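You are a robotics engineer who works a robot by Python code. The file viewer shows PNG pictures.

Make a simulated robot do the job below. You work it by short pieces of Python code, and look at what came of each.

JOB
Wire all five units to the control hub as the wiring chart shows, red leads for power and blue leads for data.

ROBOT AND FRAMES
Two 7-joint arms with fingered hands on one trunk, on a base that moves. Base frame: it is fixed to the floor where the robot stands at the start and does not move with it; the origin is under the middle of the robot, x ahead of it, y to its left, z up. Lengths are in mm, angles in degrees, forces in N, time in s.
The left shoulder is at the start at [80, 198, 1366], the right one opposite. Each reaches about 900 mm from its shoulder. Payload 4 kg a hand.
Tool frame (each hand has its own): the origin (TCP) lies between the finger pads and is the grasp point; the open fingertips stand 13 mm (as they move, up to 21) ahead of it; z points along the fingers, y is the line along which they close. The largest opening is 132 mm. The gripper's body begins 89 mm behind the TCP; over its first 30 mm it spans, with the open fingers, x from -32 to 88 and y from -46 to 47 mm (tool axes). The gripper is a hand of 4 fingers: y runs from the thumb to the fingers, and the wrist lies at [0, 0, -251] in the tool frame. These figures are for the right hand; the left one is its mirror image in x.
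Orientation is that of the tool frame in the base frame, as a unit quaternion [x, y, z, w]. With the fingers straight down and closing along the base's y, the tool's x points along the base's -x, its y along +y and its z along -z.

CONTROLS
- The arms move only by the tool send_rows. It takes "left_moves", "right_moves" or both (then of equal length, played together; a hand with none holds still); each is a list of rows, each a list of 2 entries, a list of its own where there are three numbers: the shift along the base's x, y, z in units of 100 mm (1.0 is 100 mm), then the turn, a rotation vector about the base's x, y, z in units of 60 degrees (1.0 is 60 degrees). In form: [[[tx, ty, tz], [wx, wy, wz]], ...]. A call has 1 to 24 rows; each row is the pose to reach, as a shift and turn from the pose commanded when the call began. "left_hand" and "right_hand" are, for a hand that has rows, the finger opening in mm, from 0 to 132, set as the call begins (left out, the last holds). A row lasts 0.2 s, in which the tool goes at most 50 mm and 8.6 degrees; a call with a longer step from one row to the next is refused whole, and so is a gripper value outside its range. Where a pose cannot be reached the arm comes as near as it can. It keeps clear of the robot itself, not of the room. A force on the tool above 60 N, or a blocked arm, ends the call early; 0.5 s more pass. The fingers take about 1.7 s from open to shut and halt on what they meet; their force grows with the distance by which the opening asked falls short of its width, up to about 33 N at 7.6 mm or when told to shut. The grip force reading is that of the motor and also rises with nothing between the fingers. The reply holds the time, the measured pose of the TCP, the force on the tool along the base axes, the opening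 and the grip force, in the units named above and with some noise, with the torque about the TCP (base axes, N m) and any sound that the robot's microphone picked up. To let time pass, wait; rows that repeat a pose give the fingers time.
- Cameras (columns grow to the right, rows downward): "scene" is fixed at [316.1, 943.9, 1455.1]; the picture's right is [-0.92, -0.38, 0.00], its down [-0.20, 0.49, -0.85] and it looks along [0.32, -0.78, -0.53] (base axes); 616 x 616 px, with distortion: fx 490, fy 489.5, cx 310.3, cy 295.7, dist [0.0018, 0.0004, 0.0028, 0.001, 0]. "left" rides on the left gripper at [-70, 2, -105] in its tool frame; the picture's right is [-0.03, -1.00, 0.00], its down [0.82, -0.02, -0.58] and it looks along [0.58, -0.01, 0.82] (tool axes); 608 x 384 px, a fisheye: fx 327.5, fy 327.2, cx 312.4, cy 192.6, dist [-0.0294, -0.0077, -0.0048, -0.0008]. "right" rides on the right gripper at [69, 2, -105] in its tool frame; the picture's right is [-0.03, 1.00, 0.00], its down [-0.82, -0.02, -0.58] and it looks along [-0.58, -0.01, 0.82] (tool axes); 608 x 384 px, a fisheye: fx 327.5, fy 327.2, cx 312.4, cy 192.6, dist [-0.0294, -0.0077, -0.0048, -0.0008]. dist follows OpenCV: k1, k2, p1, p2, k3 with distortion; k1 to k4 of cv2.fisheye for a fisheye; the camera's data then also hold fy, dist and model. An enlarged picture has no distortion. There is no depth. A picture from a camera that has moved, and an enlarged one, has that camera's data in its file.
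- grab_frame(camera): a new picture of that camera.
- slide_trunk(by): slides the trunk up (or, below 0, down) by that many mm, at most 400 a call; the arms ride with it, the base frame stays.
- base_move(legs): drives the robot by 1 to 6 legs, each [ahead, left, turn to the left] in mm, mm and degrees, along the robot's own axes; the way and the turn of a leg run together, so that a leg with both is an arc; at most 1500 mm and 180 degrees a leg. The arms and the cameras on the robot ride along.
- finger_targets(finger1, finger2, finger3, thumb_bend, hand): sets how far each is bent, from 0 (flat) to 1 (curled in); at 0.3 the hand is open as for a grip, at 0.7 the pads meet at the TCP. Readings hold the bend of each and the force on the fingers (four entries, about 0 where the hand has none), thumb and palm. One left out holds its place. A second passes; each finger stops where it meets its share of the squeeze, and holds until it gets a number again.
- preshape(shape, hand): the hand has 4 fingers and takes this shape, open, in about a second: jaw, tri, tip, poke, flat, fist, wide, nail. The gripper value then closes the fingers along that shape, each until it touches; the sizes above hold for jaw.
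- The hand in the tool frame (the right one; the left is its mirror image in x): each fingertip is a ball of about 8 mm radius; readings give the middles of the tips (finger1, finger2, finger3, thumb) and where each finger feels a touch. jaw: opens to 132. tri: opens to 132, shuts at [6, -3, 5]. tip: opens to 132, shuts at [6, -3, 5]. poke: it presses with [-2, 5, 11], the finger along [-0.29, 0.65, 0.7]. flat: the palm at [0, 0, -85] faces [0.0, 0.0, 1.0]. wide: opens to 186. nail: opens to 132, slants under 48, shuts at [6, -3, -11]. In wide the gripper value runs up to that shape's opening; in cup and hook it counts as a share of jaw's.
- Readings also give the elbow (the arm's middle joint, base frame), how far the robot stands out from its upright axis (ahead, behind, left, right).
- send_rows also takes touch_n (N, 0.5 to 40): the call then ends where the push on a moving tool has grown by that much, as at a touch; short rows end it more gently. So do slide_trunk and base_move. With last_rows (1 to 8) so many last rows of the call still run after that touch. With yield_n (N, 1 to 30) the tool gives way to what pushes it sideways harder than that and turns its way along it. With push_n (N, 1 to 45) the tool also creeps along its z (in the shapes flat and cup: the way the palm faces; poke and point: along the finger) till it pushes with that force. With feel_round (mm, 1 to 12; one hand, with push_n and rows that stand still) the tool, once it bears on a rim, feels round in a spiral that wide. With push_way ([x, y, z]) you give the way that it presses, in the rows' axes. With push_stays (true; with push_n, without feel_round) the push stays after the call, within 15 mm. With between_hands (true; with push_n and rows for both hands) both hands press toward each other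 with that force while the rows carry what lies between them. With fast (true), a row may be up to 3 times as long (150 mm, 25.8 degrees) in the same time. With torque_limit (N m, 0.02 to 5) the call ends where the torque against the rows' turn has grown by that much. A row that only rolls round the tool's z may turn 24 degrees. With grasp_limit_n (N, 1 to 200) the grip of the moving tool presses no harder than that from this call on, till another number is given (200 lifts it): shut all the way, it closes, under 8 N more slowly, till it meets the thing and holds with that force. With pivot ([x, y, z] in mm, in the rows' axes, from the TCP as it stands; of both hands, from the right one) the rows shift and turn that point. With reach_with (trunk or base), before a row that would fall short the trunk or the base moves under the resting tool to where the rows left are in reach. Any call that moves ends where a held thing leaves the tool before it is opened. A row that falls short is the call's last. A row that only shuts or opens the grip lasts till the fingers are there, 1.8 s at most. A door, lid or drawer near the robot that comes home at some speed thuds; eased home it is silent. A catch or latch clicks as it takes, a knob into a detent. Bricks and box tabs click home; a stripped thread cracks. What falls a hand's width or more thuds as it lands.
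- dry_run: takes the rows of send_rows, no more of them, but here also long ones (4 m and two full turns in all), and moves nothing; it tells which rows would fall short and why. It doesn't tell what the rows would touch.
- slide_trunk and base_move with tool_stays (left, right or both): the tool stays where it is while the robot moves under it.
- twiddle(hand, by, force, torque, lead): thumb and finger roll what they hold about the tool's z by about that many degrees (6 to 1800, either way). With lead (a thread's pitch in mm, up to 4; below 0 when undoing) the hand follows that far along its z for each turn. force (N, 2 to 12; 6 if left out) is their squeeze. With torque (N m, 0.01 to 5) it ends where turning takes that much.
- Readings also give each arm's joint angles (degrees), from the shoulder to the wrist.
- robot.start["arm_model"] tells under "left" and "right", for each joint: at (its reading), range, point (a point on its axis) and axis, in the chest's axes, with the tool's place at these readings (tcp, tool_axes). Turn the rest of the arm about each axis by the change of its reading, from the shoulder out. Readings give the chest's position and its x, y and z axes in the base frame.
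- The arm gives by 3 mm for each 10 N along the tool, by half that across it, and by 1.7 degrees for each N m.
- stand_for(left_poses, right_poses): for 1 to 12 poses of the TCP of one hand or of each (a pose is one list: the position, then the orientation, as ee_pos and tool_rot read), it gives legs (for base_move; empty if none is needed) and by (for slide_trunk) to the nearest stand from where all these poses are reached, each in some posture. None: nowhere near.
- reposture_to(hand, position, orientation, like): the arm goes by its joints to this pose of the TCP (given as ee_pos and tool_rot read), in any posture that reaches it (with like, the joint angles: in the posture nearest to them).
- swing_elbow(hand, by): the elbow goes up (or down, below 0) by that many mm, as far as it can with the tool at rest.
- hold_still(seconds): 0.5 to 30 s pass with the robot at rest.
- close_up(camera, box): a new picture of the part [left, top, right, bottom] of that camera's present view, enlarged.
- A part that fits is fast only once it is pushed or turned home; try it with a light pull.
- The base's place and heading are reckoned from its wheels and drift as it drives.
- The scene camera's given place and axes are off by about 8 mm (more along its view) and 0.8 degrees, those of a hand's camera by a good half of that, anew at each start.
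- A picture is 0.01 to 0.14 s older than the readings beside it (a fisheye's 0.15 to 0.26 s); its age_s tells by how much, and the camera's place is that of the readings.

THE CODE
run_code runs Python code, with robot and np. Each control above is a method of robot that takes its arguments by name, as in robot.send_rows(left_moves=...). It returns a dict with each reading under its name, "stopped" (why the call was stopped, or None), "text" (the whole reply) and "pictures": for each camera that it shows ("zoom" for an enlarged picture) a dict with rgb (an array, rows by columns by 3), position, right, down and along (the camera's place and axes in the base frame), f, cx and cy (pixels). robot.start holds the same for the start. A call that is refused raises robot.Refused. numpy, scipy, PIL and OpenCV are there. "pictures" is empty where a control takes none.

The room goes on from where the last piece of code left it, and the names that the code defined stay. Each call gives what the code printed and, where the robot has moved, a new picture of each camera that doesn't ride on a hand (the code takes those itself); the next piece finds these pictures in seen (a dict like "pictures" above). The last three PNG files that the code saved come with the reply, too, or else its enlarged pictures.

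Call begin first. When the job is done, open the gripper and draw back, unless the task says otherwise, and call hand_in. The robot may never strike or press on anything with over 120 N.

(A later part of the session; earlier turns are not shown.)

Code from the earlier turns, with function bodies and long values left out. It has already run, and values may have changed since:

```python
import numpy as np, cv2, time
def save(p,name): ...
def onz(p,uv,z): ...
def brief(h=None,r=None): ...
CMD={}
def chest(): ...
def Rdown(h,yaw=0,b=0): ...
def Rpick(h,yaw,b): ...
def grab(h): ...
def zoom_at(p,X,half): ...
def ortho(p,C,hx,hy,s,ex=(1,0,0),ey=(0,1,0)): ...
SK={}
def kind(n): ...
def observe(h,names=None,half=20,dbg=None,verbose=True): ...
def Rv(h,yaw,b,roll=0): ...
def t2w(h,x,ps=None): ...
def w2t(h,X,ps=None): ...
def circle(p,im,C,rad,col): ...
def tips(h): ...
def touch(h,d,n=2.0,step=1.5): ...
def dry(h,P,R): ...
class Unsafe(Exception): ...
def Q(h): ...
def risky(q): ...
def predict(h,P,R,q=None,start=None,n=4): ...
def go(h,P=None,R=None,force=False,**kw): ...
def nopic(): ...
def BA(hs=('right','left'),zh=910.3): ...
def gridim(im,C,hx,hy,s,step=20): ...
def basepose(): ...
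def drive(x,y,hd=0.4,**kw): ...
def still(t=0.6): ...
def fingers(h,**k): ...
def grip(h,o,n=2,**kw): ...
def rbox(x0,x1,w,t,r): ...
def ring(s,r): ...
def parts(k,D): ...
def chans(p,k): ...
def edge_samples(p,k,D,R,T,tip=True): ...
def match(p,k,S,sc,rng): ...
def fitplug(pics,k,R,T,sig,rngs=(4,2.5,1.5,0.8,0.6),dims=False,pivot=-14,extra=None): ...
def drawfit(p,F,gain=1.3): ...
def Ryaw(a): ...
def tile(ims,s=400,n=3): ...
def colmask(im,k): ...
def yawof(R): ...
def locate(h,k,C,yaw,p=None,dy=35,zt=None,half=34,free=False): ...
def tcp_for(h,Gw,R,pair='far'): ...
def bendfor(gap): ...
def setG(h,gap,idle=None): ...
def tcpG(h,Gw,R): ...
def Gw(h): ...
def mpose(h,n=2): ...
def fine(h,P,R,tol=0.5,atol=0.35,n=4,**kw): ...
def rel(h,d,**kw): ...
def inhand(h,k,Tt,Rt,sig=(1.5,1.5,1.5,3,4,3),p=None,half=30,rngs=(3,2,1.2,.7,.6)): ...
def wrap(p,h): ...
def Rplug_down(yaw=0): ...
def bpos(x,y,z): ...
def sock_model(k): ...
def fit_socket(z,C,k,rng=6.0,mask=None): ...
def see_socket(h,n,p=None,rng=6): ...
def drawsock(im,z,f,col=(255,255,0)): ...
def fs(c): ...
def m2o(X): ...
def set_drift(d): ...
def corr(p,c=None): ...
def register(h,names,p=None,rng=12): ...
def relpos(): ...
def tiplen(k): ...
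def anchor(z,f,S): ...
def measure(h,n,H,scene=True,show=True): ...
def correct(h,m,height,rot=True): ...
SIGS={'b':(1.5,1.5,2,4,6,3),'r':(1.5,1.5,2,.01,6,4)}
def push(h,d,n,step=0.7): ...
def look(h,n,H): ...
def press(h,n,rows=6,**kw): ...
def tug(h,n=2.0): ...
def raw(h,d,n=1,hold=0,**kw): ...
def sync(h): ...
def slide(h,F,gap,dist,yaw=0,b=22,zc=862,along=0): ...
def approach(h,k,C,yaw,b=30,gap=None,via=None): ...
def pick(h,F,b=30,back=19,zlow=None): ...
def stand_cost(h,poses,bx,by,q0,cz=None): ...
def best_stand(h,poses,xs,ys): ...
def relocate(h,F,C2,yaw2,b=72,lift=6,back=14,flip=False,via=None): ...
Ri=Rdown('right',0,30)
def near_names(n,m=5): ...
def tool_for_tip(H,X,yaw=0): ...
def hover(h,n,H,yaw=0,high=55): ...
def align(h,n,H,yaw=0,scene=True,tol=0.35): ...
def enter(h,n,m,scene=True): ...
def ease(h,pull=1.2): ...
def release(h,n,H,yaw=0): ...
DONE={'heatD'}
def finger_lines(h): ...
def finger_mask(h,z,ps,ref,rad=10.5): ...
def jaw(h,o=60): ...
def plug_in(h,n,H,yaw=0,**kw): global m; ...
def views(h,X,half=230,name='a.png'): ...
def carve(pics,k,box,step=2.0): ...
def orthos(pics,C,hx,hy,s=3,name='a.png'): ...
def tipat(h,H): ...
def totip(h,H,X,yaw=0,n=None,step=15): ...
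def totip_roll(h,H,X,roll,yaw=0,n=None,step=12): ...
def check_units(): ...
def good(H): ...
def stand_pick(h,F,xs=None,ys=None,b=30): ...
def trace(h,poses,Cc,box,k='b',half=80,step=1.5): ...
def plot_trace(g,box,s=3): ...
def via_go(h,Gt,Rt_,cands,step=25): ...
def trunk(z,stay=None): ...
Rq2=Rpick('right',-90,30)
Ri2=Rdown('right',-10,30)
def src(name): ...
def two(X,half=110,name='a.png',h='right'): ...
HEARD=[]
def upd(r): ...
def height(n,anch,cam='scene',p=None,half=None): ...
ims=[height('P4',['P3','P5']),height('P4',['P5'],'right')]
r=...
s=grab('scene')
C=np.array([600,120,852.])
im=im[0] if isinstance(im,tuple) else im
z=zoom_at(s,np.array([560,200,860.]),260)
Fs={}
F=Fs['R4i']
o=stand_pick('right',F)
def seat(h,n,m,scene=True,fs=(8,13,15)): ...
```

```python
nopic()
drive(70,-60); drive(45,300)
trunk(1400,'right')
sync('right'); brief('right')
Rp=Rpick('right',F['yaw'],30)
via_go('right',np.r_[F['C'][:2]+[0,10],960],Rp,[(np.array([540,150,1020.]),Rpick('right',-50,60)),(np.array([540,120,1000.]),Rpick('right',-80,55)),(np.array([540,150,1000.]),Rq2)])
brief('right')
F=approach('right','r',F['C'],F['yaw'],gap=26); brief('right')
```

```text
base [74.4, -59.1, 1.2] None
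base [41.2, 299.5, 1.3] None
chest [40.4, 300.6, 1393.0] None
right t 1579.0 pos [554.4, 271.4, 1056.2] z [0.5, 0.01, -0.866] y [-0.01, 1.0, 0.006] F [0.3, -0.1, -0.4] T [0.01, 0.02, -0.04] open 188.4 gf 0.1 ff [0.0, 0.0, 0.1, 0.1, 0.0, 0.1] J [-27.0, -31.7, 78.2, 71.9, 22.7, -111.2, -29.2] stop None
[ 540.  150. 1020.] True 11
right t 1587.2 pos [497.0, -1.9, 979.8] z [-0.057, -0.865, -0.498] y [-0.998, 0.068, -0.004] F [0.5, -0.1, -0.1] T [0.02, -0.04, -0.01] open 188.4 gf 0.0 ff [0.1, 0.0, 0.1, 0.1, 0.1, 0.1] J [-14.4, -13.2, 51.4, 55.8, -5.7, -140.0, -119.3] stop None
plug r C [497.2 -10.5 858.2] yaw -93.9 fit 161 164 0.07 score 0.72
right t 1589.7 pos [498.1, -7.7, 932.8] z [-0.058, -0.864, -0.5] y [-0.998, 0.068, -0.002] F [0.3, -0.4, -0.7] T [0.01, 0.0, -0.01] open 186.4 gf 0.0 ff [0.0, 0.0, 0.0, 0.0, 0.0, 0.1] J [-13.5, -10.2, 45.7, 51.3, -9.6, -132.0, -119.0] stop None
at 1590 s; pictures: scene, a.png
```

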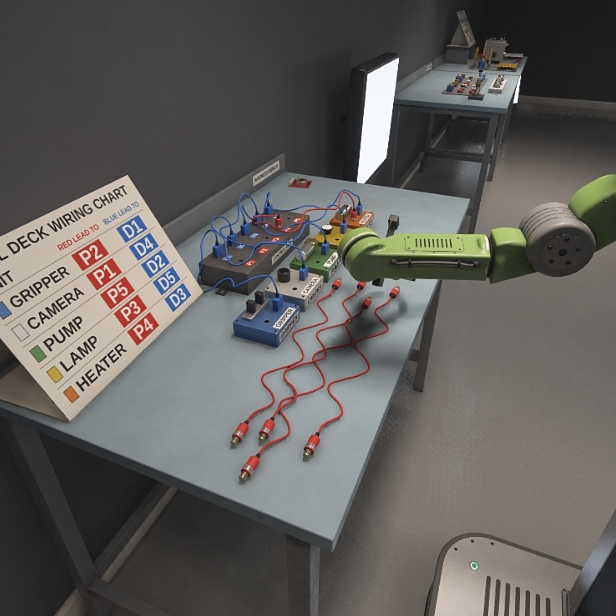

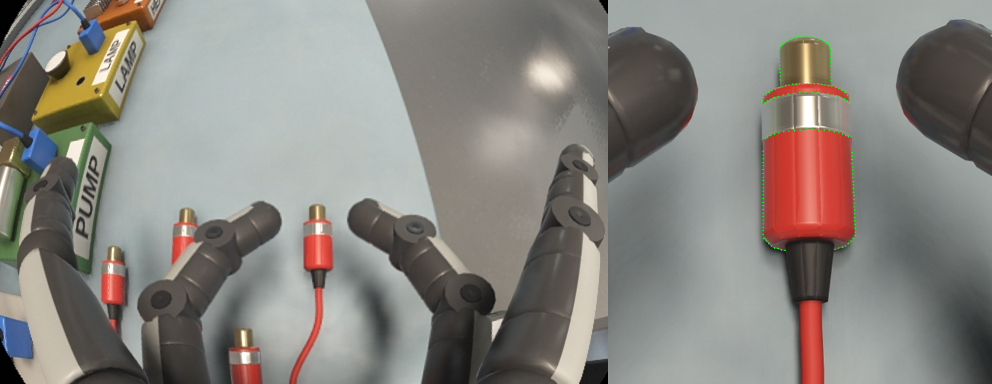

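```python
nopic()
H=pick('right',F,back=21.5)
good(H); brief('right')
```

```text
plug r C [497.9  -9.7 858.2] yaw -94.1 fit 158 159 0.07 score 0.71
corr [  1.5   0.2 -15.9]
plug r C [496.6 -12.3 856.8] yaw -93.9 fit 149 159 0.06 score 0.68
touched False Gz 859.7 G in plug [-22.    1.9   2.6] [0.0, 0.0, 0.0, 0.0]
forces [0.0, 11.0, 11.2, 0.1] [[-18.5, 14.5, 2.7], [-17.8, -12.7, 2.9]]
inhand G@ [-19.3   0.5  -0. ] b 28.8 side 0.8 dx [-2.7  1.4  2.6  0.   1.7 -1.1  0. ] fit 114 114 0.06
inhand G@ [-19.4   0.4   0.2] b 29.3 side 0.8 dx [ 0.1  0.1 -0.2  0.  -0.4 -0.   0. ] fit 112 112 0.05
right t 1600.3 pos [496.6, -7.0, 913.3] z [-0.064, -0.863, -0.502] y [-0.997, 0.073, 0.002] F [0.3, -0.2, -0.4] T [0.03, 0.01, 0.03] open 186.4 gf 10.7 ff [0.1, 11.0, 11.1, 0.0, 0.0, 0.1] J [-13.7, -8.4, 43.0, 49.5, -9.9, -130.3, -117.6] stop None
at 1600 s; pictures: scene, a.png
```

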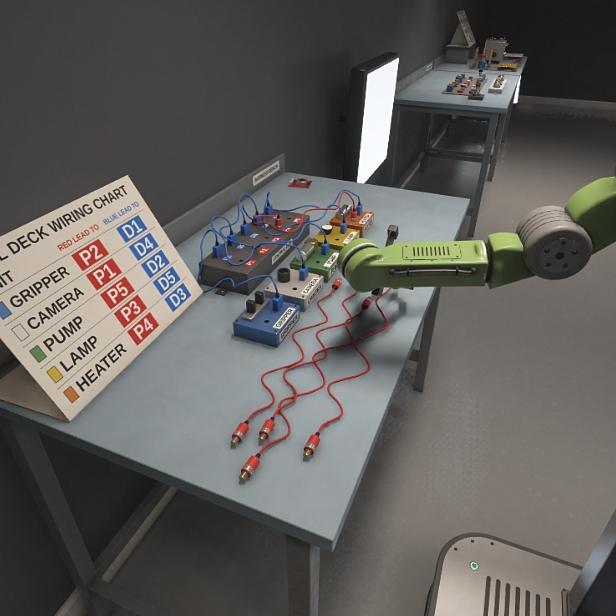

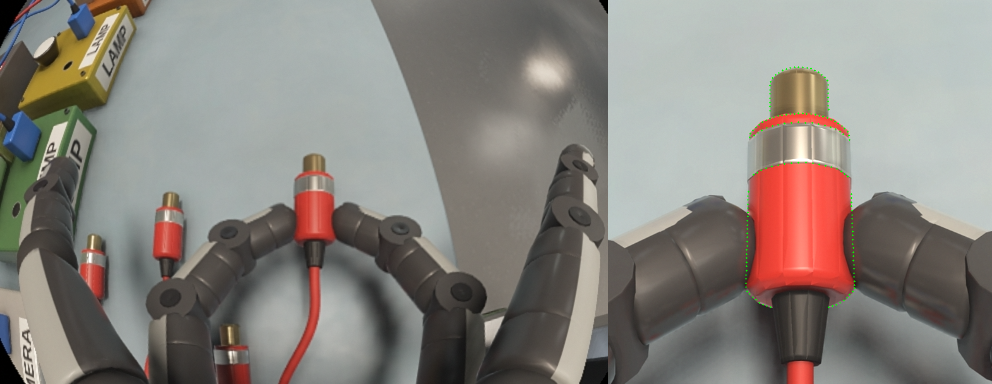

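```python
nopic()
sync('right'); rel('right',(-8,-60,12),step=20)
drive(41,40)
s1=grab('scene')
drive(41,-185)
s=grab('scene'); brief('right')
z=zoom_at(s,np.array([520,-100,860.]),330); save(np.hstack([zoom_at(s1,np.array([520,100,860.]),330)['rgb'],z['rgb']]),'a.png')
```

```text
base [45.3, 38.9, 1.6] None
base [38.7, -184.1, 0.9] None
right t 1606.5 pos [483.5, -556.5, 923.4] z [-0.072, -0.861, -0.503] y [-0.997, 0.082, 0.002] F [0.0, -0.6, 0.0] T [0.05, -0.01, -0.01] open 186.4 gf 11.5 ff [0.1, 11.2, 11.2, 0.1, 0.0, 0.1] J [-5.2, -13.6, 45.1, 55.3, -17.5, -121.1, -130.3] stop None
at 1607 s; pictures: scene, a.png
```

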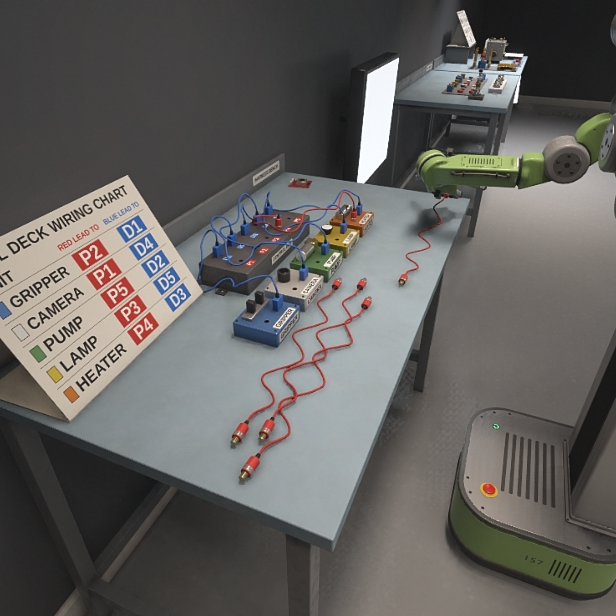

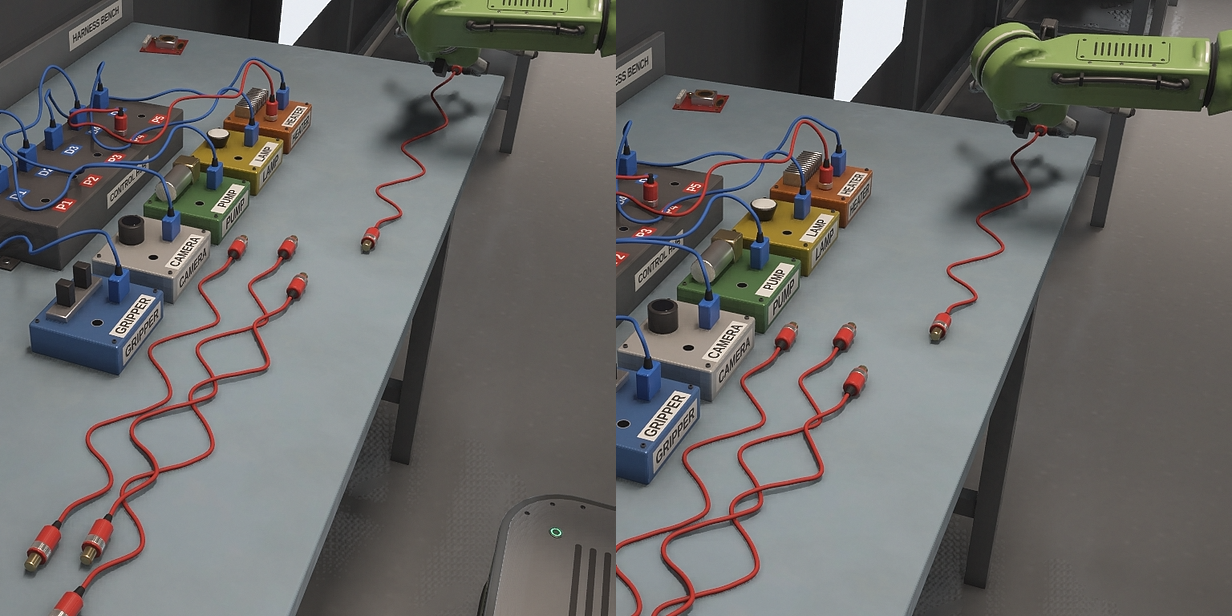

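```python
nopic()
sync('right'); rel('right',(25,70,55),step=20)
via_go('right',np.array([590,-330,1060.]),Ri2,[(np.array([550,-410,1020.]),Rpick('right',-50,60)),(np.array([540,-420,1000.]),Rpick('right',-80,55))])
brief('right')
drive(90,-170)
trunk(1350,'right'); sync('right')
go('right',tcpG('right',[635,-190,1040],Ri2),Ri2,step=20)
p=two([640,-170,930],240); brief('right')
```

```text
[ 550. -410. 1020.] False 3
[ 540. -420. 1000.] True 22
right t 1616.2 pos [573.3, -324.6, 1054.3] z [0.498, -0.089, -0.863] y [0.177, 0.984, 0.001] F [-0.4, 0.2, 0.5] T [0.01, 0.04, 0.0] open 186.4 gf 11.1 ff [0.0, 11.1, 11.1, 0.1, 0.0, 0.0] J [-12.1, -34.2, 79.8, 73.4, 24.5, -110.4, -33.9] stop None
base [86.5, -167.1, 1.2] None
chest [89.8, -169.4, 1353.0] None
right t 1622.0 pos [616.0, -187.8, 1035.5] z [0.491, -0.081, -0.867] y [0.168, 0.986, 0.004] F [0.3, 0.1, -0.7] T [0.02, 0.03, -0.02] open 186.4 gf 11.3 ff [0.0, 11.1, 11.1, 0.0, 0.1, 0.0] J [-30.8, -23.9, 80.6, 62.3, 20.1, -117.1, -15.0] stop None
at 1622 s; pictures: scene, a.png
```

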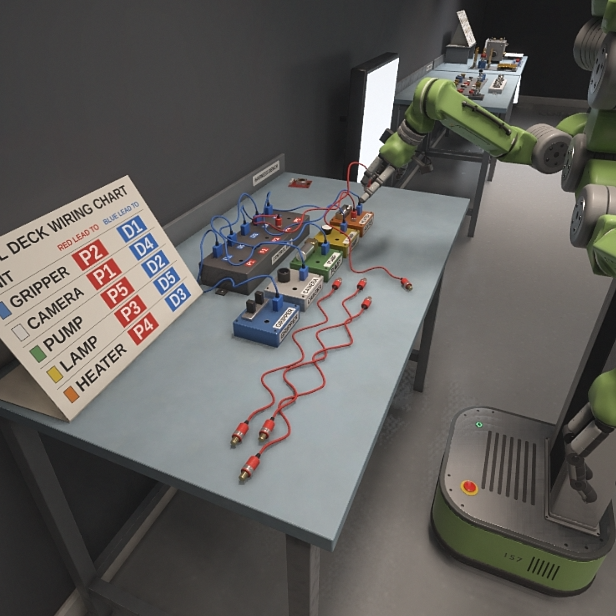

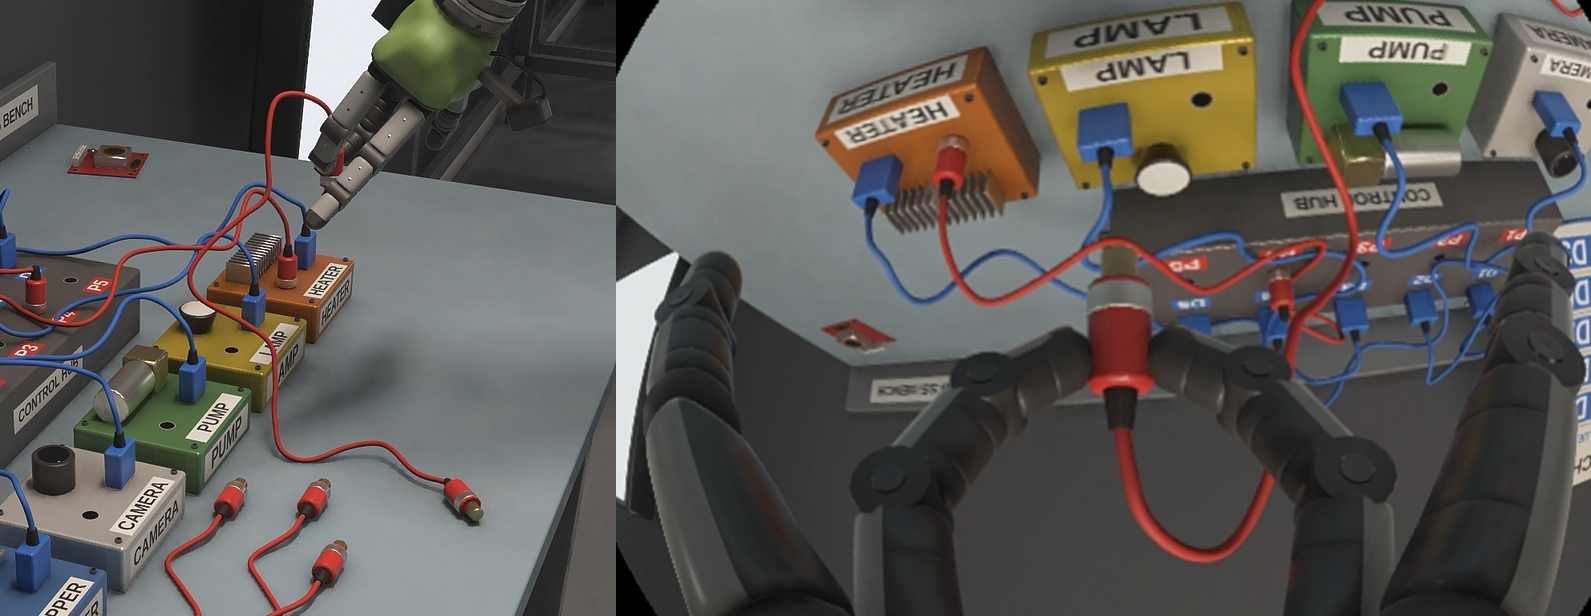

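```python
nopic()
H=hover('right','lampP',H,-10)
brief('right')
```

```text
inhand G@ [-19.3   0.4  -0.1] b 30.8 side 0.8 dx [-0.1  0.   0.3  0.  -1.5  0.   0. ] fit 114 115 0.04
drift [1.45 6.01 0.71] ['lampP', 'pumpP'] res 0.27
right t 1624.8 pos [669.7, -153.5, 967.0] z [0.482, -0.104, -0.87] y [0.178, 0.984, -0.019] F [-0.4, 0.1, 0.5] T [0.05, -0.02, 0.03] open 186.5 gf 11.4 ff [0.0, 11.1, 11.2, 0.1, 0.0, 0.0] J [-31.4, -6.8, 65.5, 48.5, 12.0, -103.2, -17.6] stop None
at 1625 s; pictures: scene, a.png
```

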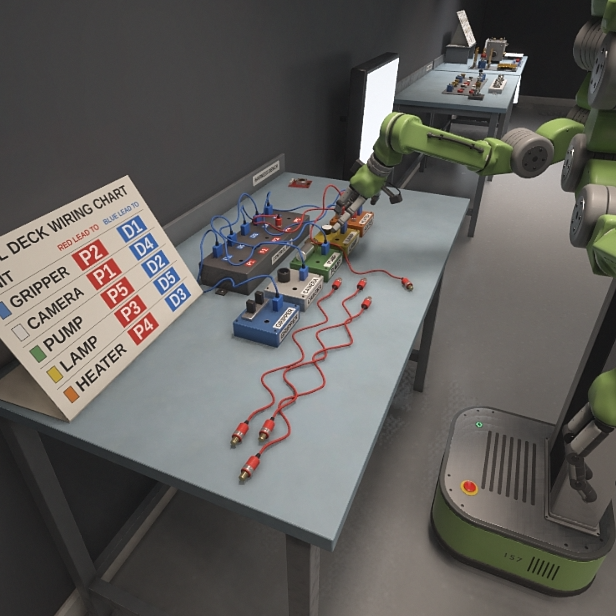

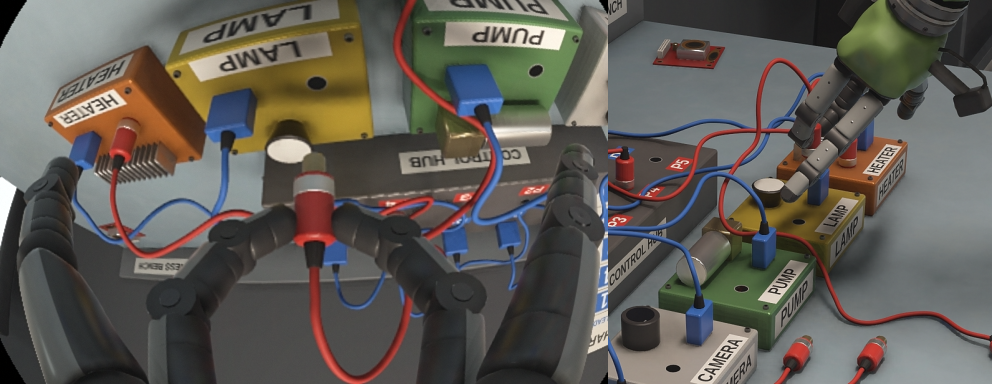

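```python
nopic()
m=align('right','lampP',H,-10)
m=enter('right','lampP',m)
H=seat('right','lampP',m)
```

```text
tip [1.8, -3.0, 8.9] tilt [0.3, 0.6, 0.0] sock 48 edges [114, 37] slide -0.3
tip [-1.7, 0.7, 3.8] tilt [0.4, 0.6, 0.0] sock 33 edges [115, 39] slide 0.9
tip [-0.4, -0.3, 4.3] tilt [0.4, 0.7, 0.0] sock 38 edges [114, 37] slide -1.2
down True [0.3, -1.2, 0.3]
press 3 None [ 0.4  0.1 -0.4] [-0.6, -0.8, 3.9] [0.0, 11.1, 12.4, 0.0] []
tip [0.3, -0.1, -3.1] tilt [-1.0, 0.7, 0.0] sock 31 edges [101, 42] slide 0.3
press 8 [-0.4, -0.7, 7.2] [0.0, 11.8, 13.1, 0.0] None
tip [0.1, 0.1, -6.1] tilt [0.1, 1.4, 0.0] sock 31 edges [89, 44] slide 0.6
HEARD 1640.4 heard: snap
press 13 [-0.2, -1.1, 9.4] [0.1, 12.4, 13.6, 0.0] None
home [2.1, -2.5, 11.2] [0.0, 11.8, 14.3, 0.0] None
inhand G@ [-17.5  -0.1  -0.1] b 30.9 side -0.1 dx [-0.9  0.2 -0.2  0.   1.4  0.5  0. ] fit 80 83 0.03
shoulder above top [-1.  -1.7 -0.7]
at 1642 s; pictures: scene, a.png
```

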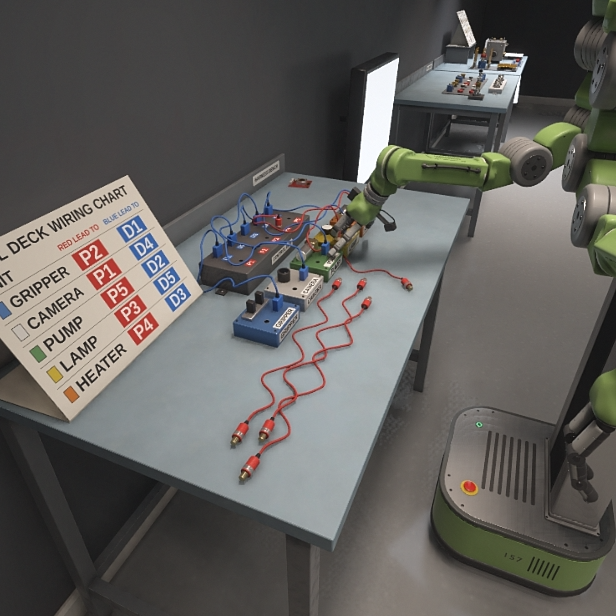

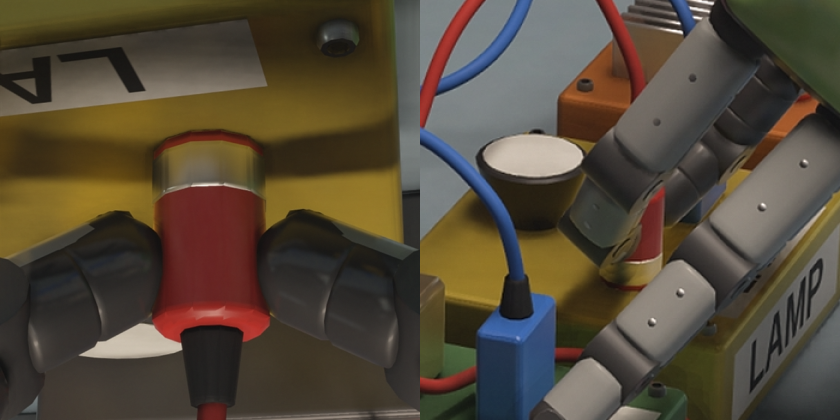

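```python
nopic()
release('right','lampP',H,-10)
rel('right',(-30,0,30),touch_n=3)
still(0.5)
im=height('lampP',['pumpP'])
s=grab('scene')
F=locate('scene','r',onz(s,(407,284),858)[:2],125,s,dy=50,half=110)
save(np.hstack([im,drawfit(F['p'],F)]),'b.png')
o=stand_pick('right',F); print(o[:3])
```

```text
ease [(11.65, 898.8), (6.66, 899.3), (3.31, 898.7), (-1.08, 899.6), (-2.28, 899.8)]
inhand G@ [-19.2   0.3   0.1] b 30.1 side 0.9 dx [ 1.7 -0.4 -0.2  0.   0.7 -1.   0. ] fit 79 85 0.04
shoulder above top [-2.9  0.7  0.3]
lampP scene shoulder above top [ 0.01 -0.01 -0.29] tilt [0.  0.3 0.1] fit 98 123 anchors [[-0.1, 0.1, 0.0]]
plug r C [483.9 -55.1 858.2] yaw 130.6 fit 134 135 0.06 score 0.49
5.0 180 -218.3337037769375 [[-29, -16, 76, 22, 99, -118, 27], [-29, -10, 66, 19, 95, -112, 17]]
8.3 180 -318.3337037769375 [[-39, 3, 58, 22, 94, -106, 27], [-39, 9, 47, 17, 91, -100, 16]]
(np.float64(5.047699138109333), 180, np.float64(-218.3337037769375))
at 1656 s; pictures: scene, a.png, b.png
```

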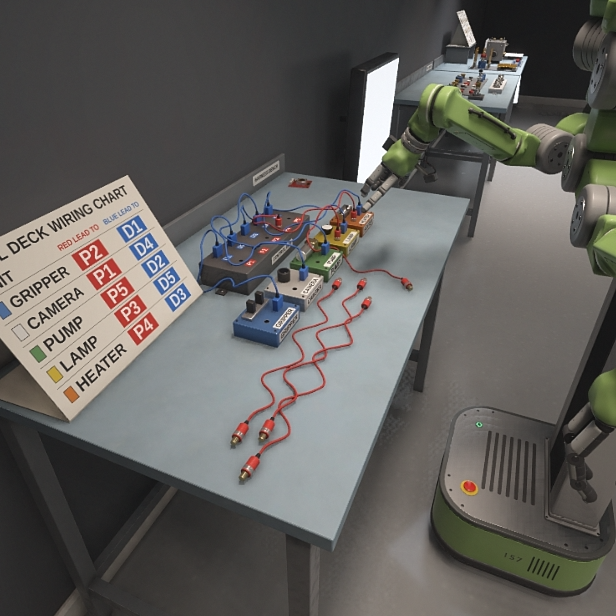

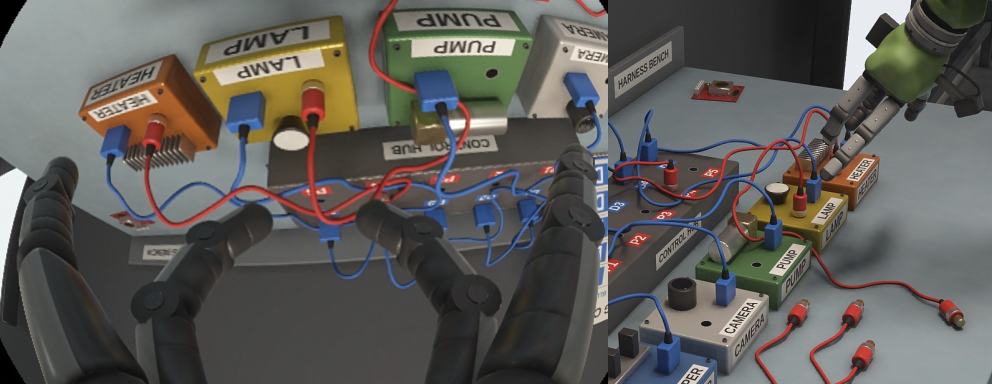

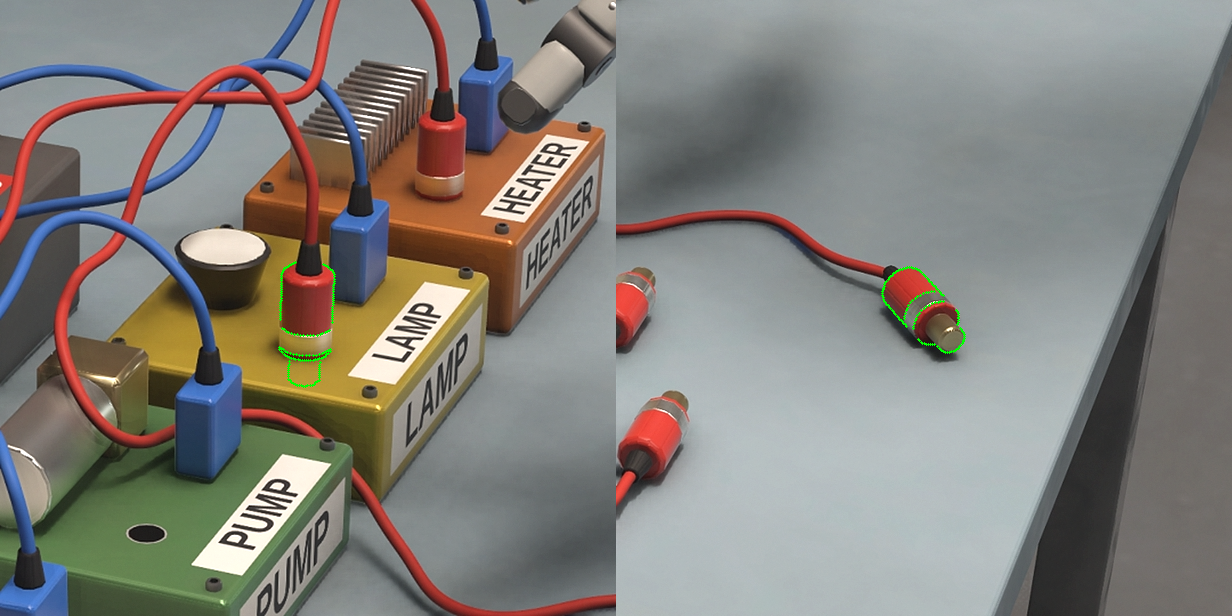

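```python
nopic()
Ra=Rpick('right',F['yaw'],72); Rb=Rpick('right',98,72); Rc=Rpick('right',98,30)
poses=[(tcpG('right',[484,-55,905],Ra),Ra),(tcpG('right',[484,-55,860],Ra),Ra),(tcpG('right',[500,-85,860],Rb),Rb),(tcpG('right',[500,-85,915],Rc),Rc),(tcpG('right',[500,-85,860],Rc),Rc)]
o=best_stand('right',poses,[60,100,140,180],[-330,-280,-230,-180,-130]); print(o[:3])
```

```text
1.0 60 -130 [[-30, -11, 81, 25, 59, -121, 33], [-30, -9, 73, 25, 55, -114, 28], [-26, -21, 82, 28, 49, -101, 48], [-5, -23, 79, 27, 95, -109, 27], [-5, -17, 69, 23, 92, -103, 18]]
1.9 100 -230 [[-43, -1, 73, 23, 56, -115, 42], [-43, 0, 67, 21, 52, -106, 36], [-40, -14, 79, 24, 44, -95, 60], [-20, -28, 77, 36, 88, -92, 29], [-20, -22, 69, 30, 87, -86, 20]]
(np.float64(1.0288952366562658), 60, -130)
at 1656 s; pictures: none, as the robot has not moved
```

```python
nopic()
sync('right'); rel('right',(-30,0,10))
drive(80,-160); sync('right')
via_go('right',np.array([490,-60,960.]),Ra,[(np.array([540,-110,1010.]),Rpick('right',60,70)),(np.array([540,-110,1010.]),Rpick('right',90,60))])
brief('right')
F=relocate('right',F,(500,-85),98,back=14,gap=27)
brief('right')
```

```text
base [82.3, -162.2, 1.1] None
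[ 540. -110. 1010.] True 27
right t 1667.5 pos [480.8, -46.3, 970.7] z [-0.201, 0.234, -0.951] y [0.76, 0.65, -0.001] F [0.0, -0.3, 0.0] T [-0.02, 0.03, -0.01] open 186.4 gf 0.1 ff [0.0, 0.0, 0.1, 0.0, 0.0, 0.0] J [-33.8, -9.4, 81.6, 37.1, 74.8, -142.4, 56.3] stop None
plug r C [481.9 -56.5 858.2] yaw 130.7 fit 157 157 0.05 score 0.68
Gz 860.0
[0.0, 10.6, 9.9, 0.1] [[-18.3, 12.8, 2.4], [-18.1, -14.1, 3.0]]
plug r C [498.6 -88.8 858.2] yaw 96.5 fit 160 161 0.04 score 0.7
right t 1685.7 pos [496.1, -70.0, 912.4] z [-0.038, 0.304, -0.952] y [0.989, 0.144, 0.007] F [0.6, -0.6, 0.1] T [0.04, 0.01, -0.02] open 186.5 gf 0.0 ff [0.0, 0.0, 0.0, 0.0, 0.0, 0.0] J [-30.8, -21.8, 77.4, 49.8, 57.7, -120.4, 67.8] stop None
at 1686 s; pictures: scene, a.png
```

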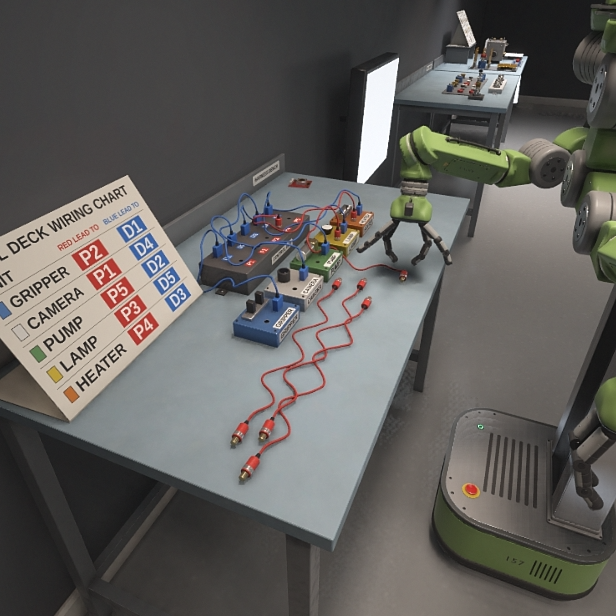

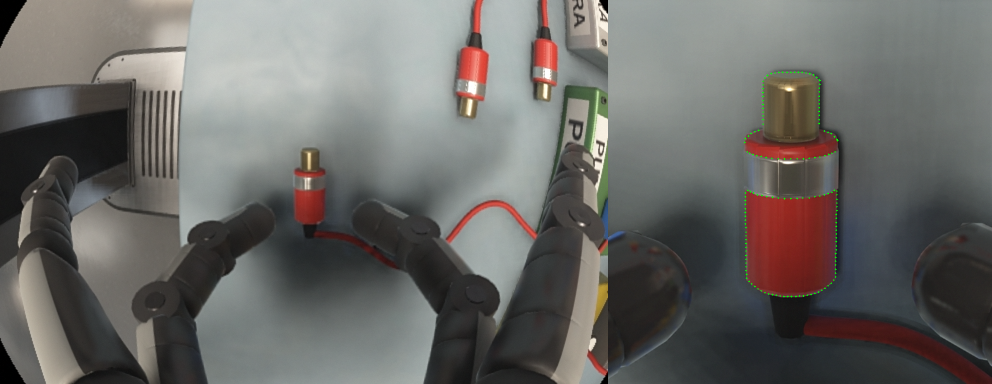

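```python
nopic()
sync('right'); rel('right',(0,0,20))
F=approach('right','r',F['C'],F['yaw'],gap=26)
H=pick('right',F,back=21.0)
good(H); brief('right')
```

```text
plug r C [496.8 -88.4 858.2] yaw 96.4 fit 161 163 0.07 score 0.73
plug r C [497.6 -89.2 858.2] yaw 96.5 fit 155 160 0.07 score 0.7
corr [ -1.3  -1.  -16. ]
plug r C [497.7 -88.3 857.6] yaw 96.4 fit 149 160 0.06 score 0.7
touched True Gz 859.2 G in plug [-21.9   0.8   2.9] [0.1, 0.0, 0.1, 0.0]
forces [0.0, 10.8, 11.0, 0.1] [[-18.5, 13.0, 3.4], [-17.4, -13.9, 2.8]]
inhand G@ [-19.7   0.1   0.7] b 28.6 side 0.4 dx [-2.3  0.8  2.2  0.   1.9 -0.5  0. ] fit 112 112 0.06
inhand G@ [-19.6   0.1   0.7] b 28.6 side 0.5 dx [-0.   0.   0.   0.  -0.  -0.1  0. ] fit 113 113 0.06
right t 1701.7 pos [496.2, -90.1, 912.0] z [-0.102, 0.86, -0.5] y [0.993, 0.115, -0.005] F [-0.4, -0.1, -0.2] T [0.01, 0.01, -0.01] open 186.2 gf 10.9 ff [0.0, 10.8, 10.8, 0.0, 0.0, 0.0] J [-7.2, -28.1, 67.3, 51.3, 94.7, -108.0, 35.9] stop None
at 1702 s; pictures: scene, a.png
```

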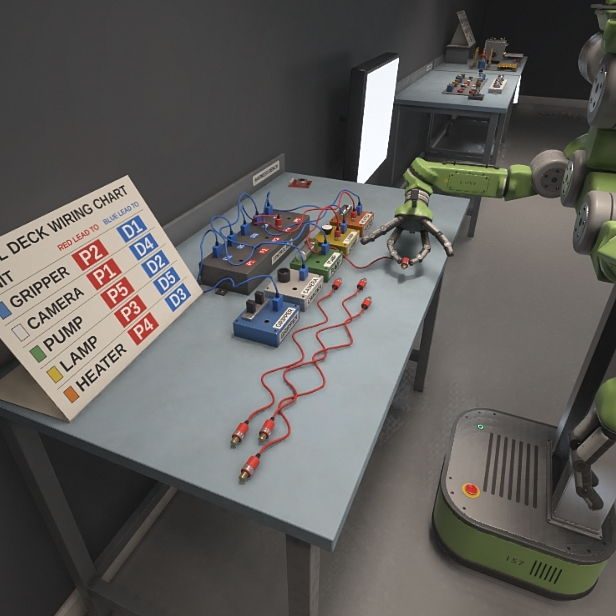

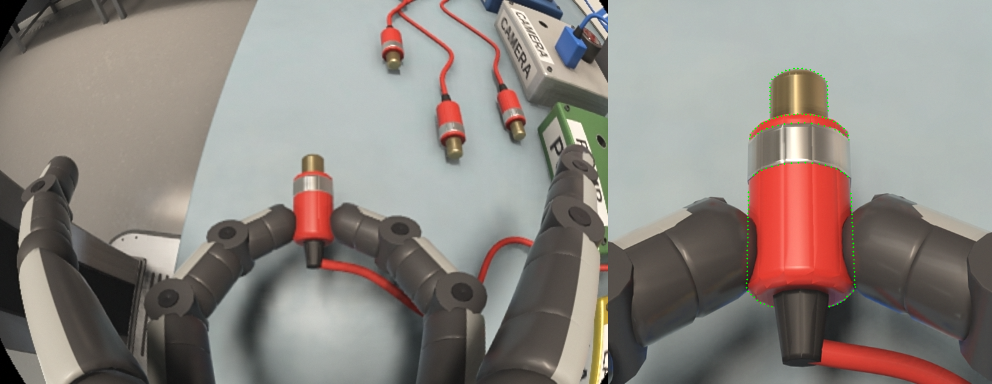

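```python
nopic()
sync('right')
rel('right',(30,-40,110),step=25)
via_go('right',np.array([600,-160,1060.]),Ri,[(np.array([570,-150,1050.]),Rpick('right',60,45)),(np.array([570,-150,1050.]),Rpick('right',90,55))])
trunk(1450); sync('right'); brief('right')
P,R=CMD['right']; go('right',[640,-150,P[2]+25],R,step=20)
p=two([720,-120,1000],220); brief('right')
```

```text
[ 570. -150. 1050.] False 24
[ 570. -150. 1050.] True 7
chest [84.1, -162.5, 1426.8] None
right t 1711.6 pos [582.6, -159.0, 1156.1] z [0.497, 0.0, -0.868] y [0.0, 1.0, 0.0] F [-0.4, 0.2, -0.2] T [0.02, 0.01, 0.0] open 186.2 gf 10.7 ff [0.0, 10.8, 10.8, 0.0, 0.0, 0.0] J [-33.2, -14.8, 64.9, 84.3, 35.8, -138.6, -12.0] stop None
right t 1714.0 pos [638.0, -151.0, 1178.9] z [0.497, 0.0, -0.868] y [0.0, 1.0, 0.0] F [-0.2, 0.6, -0.3] T [-0.01, 0.02, -0.01] open 186.2 gf 11.2 ff [0.0, 10.8, 10.8, 0.0, 0.0, 0.0] J [-29.7, -1.7, 62.9, 72.9, 36.2, -136.8, -15.8] stop None
at 1714 s; pictures: scene, a.png
```

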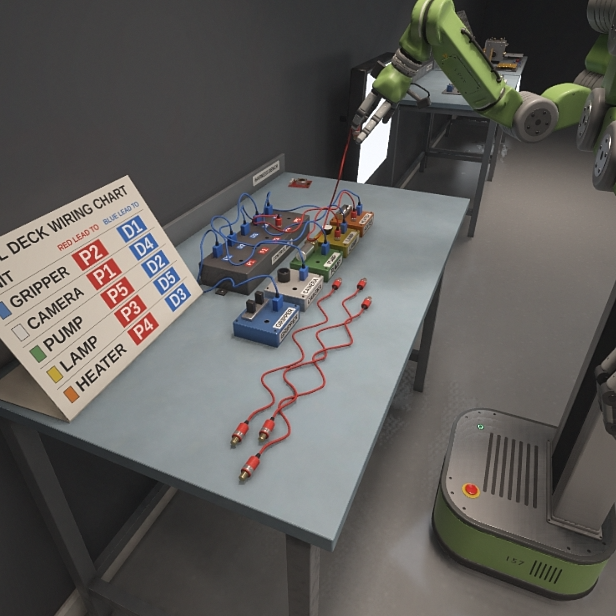

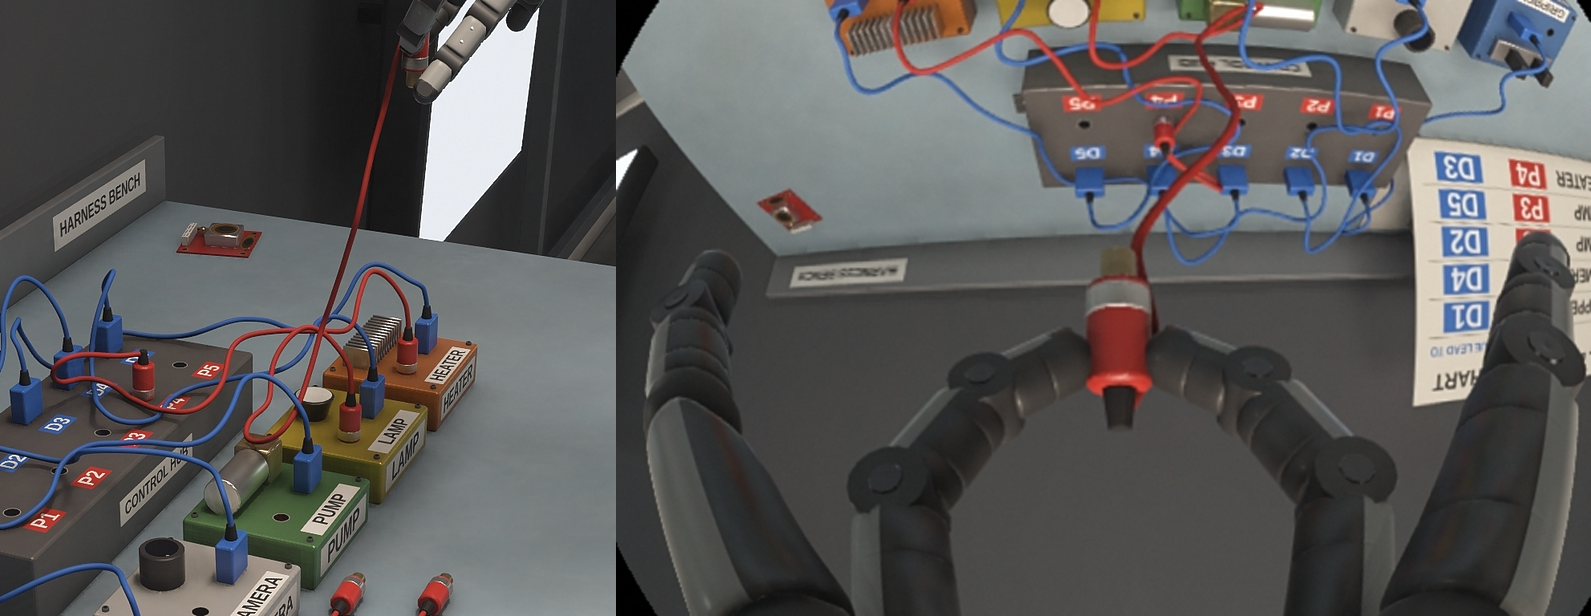

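```python
nopic()
sync('right'); R45=Rdown('right',0,42)
go('right',[690,-280,1215],R45,step=20)
p=two([720,-150,1020],220); brief('right')
```

```text
right t 1717.1 pos [692.0, -279.4, 1216.1] z [0.668, 0.001, -0.744] y [-0.002, 1.0, -0.001] F [0.6, -0.5, -0.3] T [-0.03, 0.01, 0.03] open 186.2 gf 10.5 ff [0.0, 10.7, 10.7, 0.0, 0.0, 0.1] J [-11.4, -5.1, 59.1, 86.3, 34.1, -122.6, -39.7] stop None
at 1717 s; pictures: scene, a.png
```

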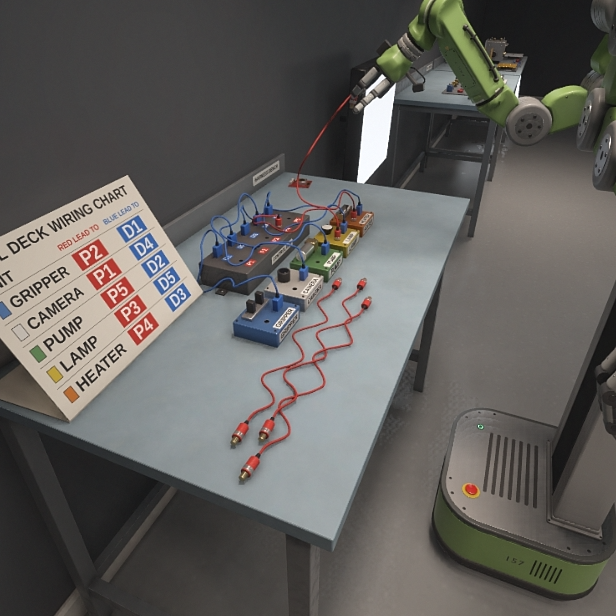

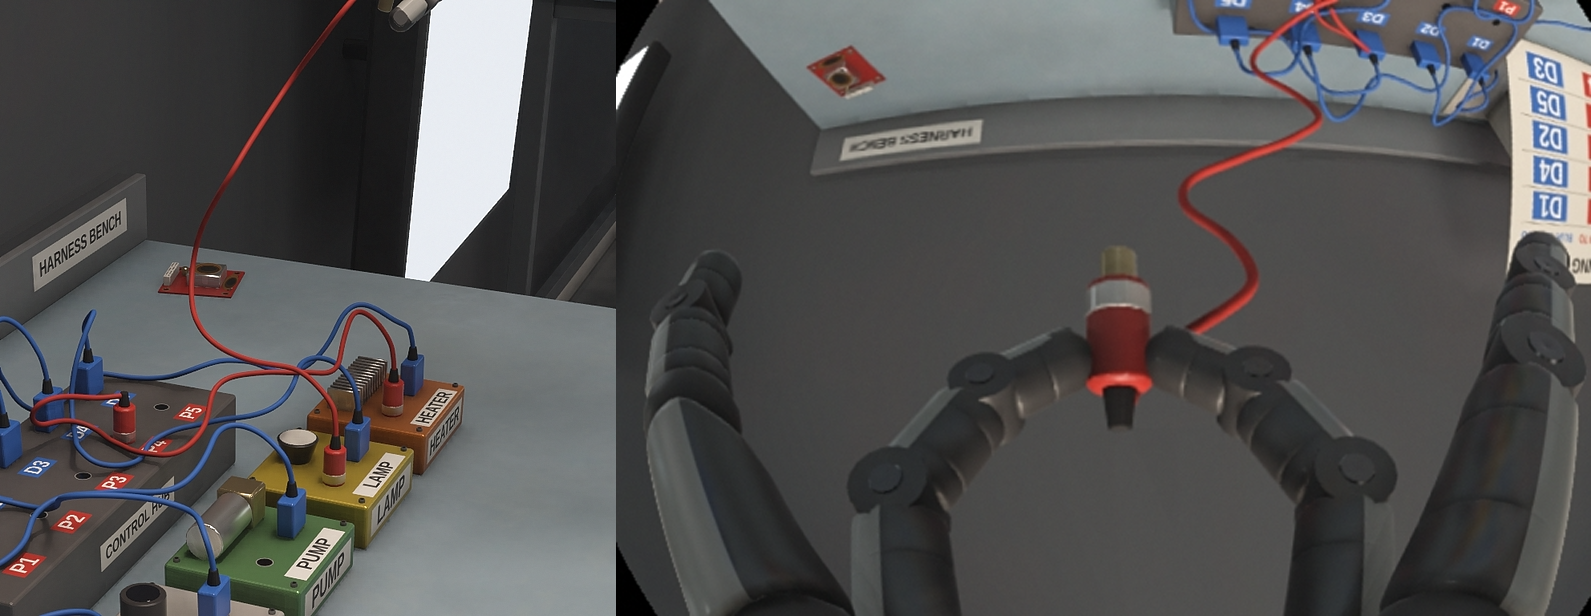

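```python
nopic()
drive(188,-10); sync('right'); brief('right')
go('right',tcpG('right',[830,-30,1170],Ri),Ri,step=25)
trunk(1345); sync('right')
go('right',tcpG('right',[845,-20,1050],Ri),Ri,step=20)
p=two([830,-70,960],170); H=inhand('right','r',H['Tt'],H['Rt'],sig=SIGS['r'],p=p)
register('right',['P5','P3','P2','P1'],p,14); brief('right')
```

```text
base [186.5, -13.8, 0.8] None
right t 1719.8 pos [797.1, -128.3, 1216.1] z [0.67, 0.001, -0.742] y [-0.002, 1.0, -0.001] F [-0.1, 0.0, -0.4] T [0.0, 0.0, 0.05] open 186.2 gf 10.9 ff [0.0, 10.8, 10.8, 0.0, 0.1, 0.0] J [-11.5, -5.0, 59.1, 86.3, 34.1, -122.6, -39.7] stop None
chest [190.1, -10.2, 1347.6] None
inhand G@ [-19.8   0.1   0.7] b 29.5 side 0.7 dx [ 0.1 -0.   0.   0.  -0.8 -0.3  0. ] fit 106 108 0.06
drift [-2.74  3.8   0.33] ['P5', 'P1'] res 0.81
right t 1724.8 pos [824.9, -20.9, 1047.3] z [0.497, -0.001, -0.868] y [0.002, 1.0, 0.001] F [0.1, -0.9, -0.7] T [-0.01, 0.04, 0.0] open 186.2 gf 10.5 ff [0.1, 10.8, 10.9, 0.1, 0.0, 0.1] J [-22.6, 10.3, 48.5, 64.8, 28.1, -117.7, -30.7] stop None
at 1725 s; pictures: scene, a.png
```

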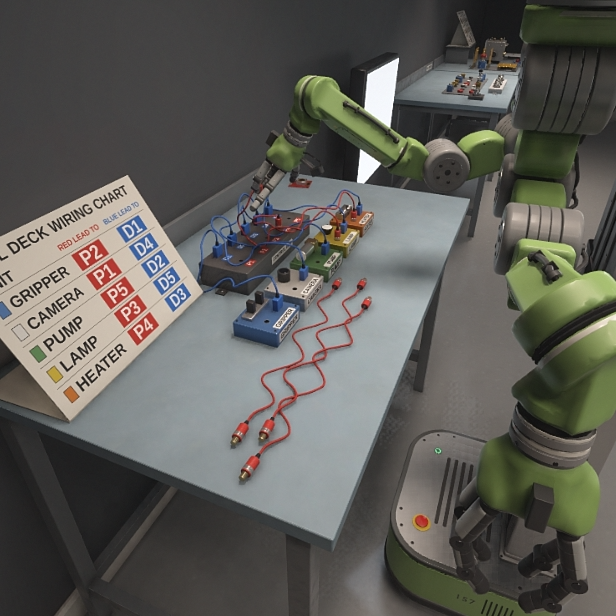

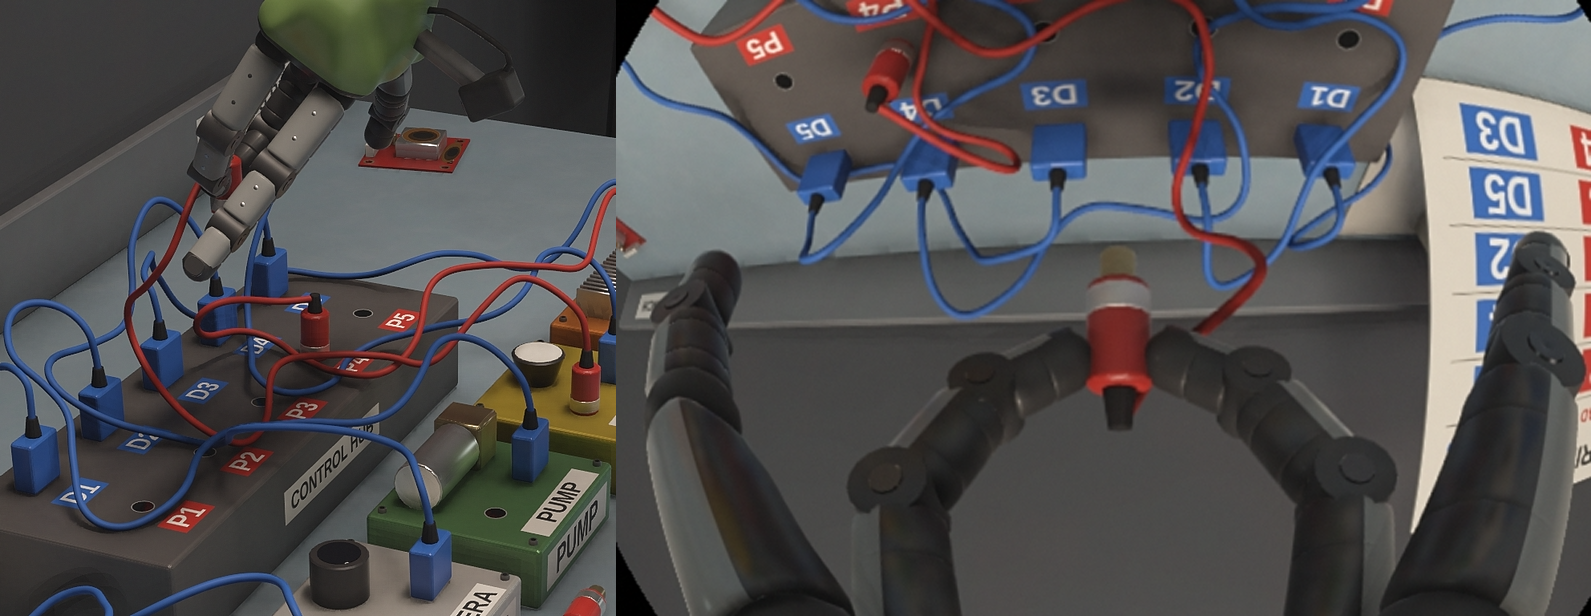

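```python
nopic()
totip('right',H,SK['P3']+[14,0,100],0)
totip('right',H,SK['P3']+[16,0,35],0,n=3)
p=two(SK['P3']+[0,0,30],100); brief('right')
```

```text
at [858.5 -49.1 943.4] stopped False [0.9, 0.7, -0.5]
right t 1731.3 pos [839.7, -48.6, 969.6] z [0.491, -0.015, -0.871] y [0.002, 1.0, -0.016] F [-0.7, 0.4, 0.4] T [0.02, 0.02, -0.03] open 186.2 gf 10.7 ff [0.0, 10.9, 10.8, 0.1, 0.0, 0.0] J [-18.9, 9.2, 40.7, 63.7, 22.3, -103.7, -39.6] stop None
at 1731 s; pictures: scene, a.png
```

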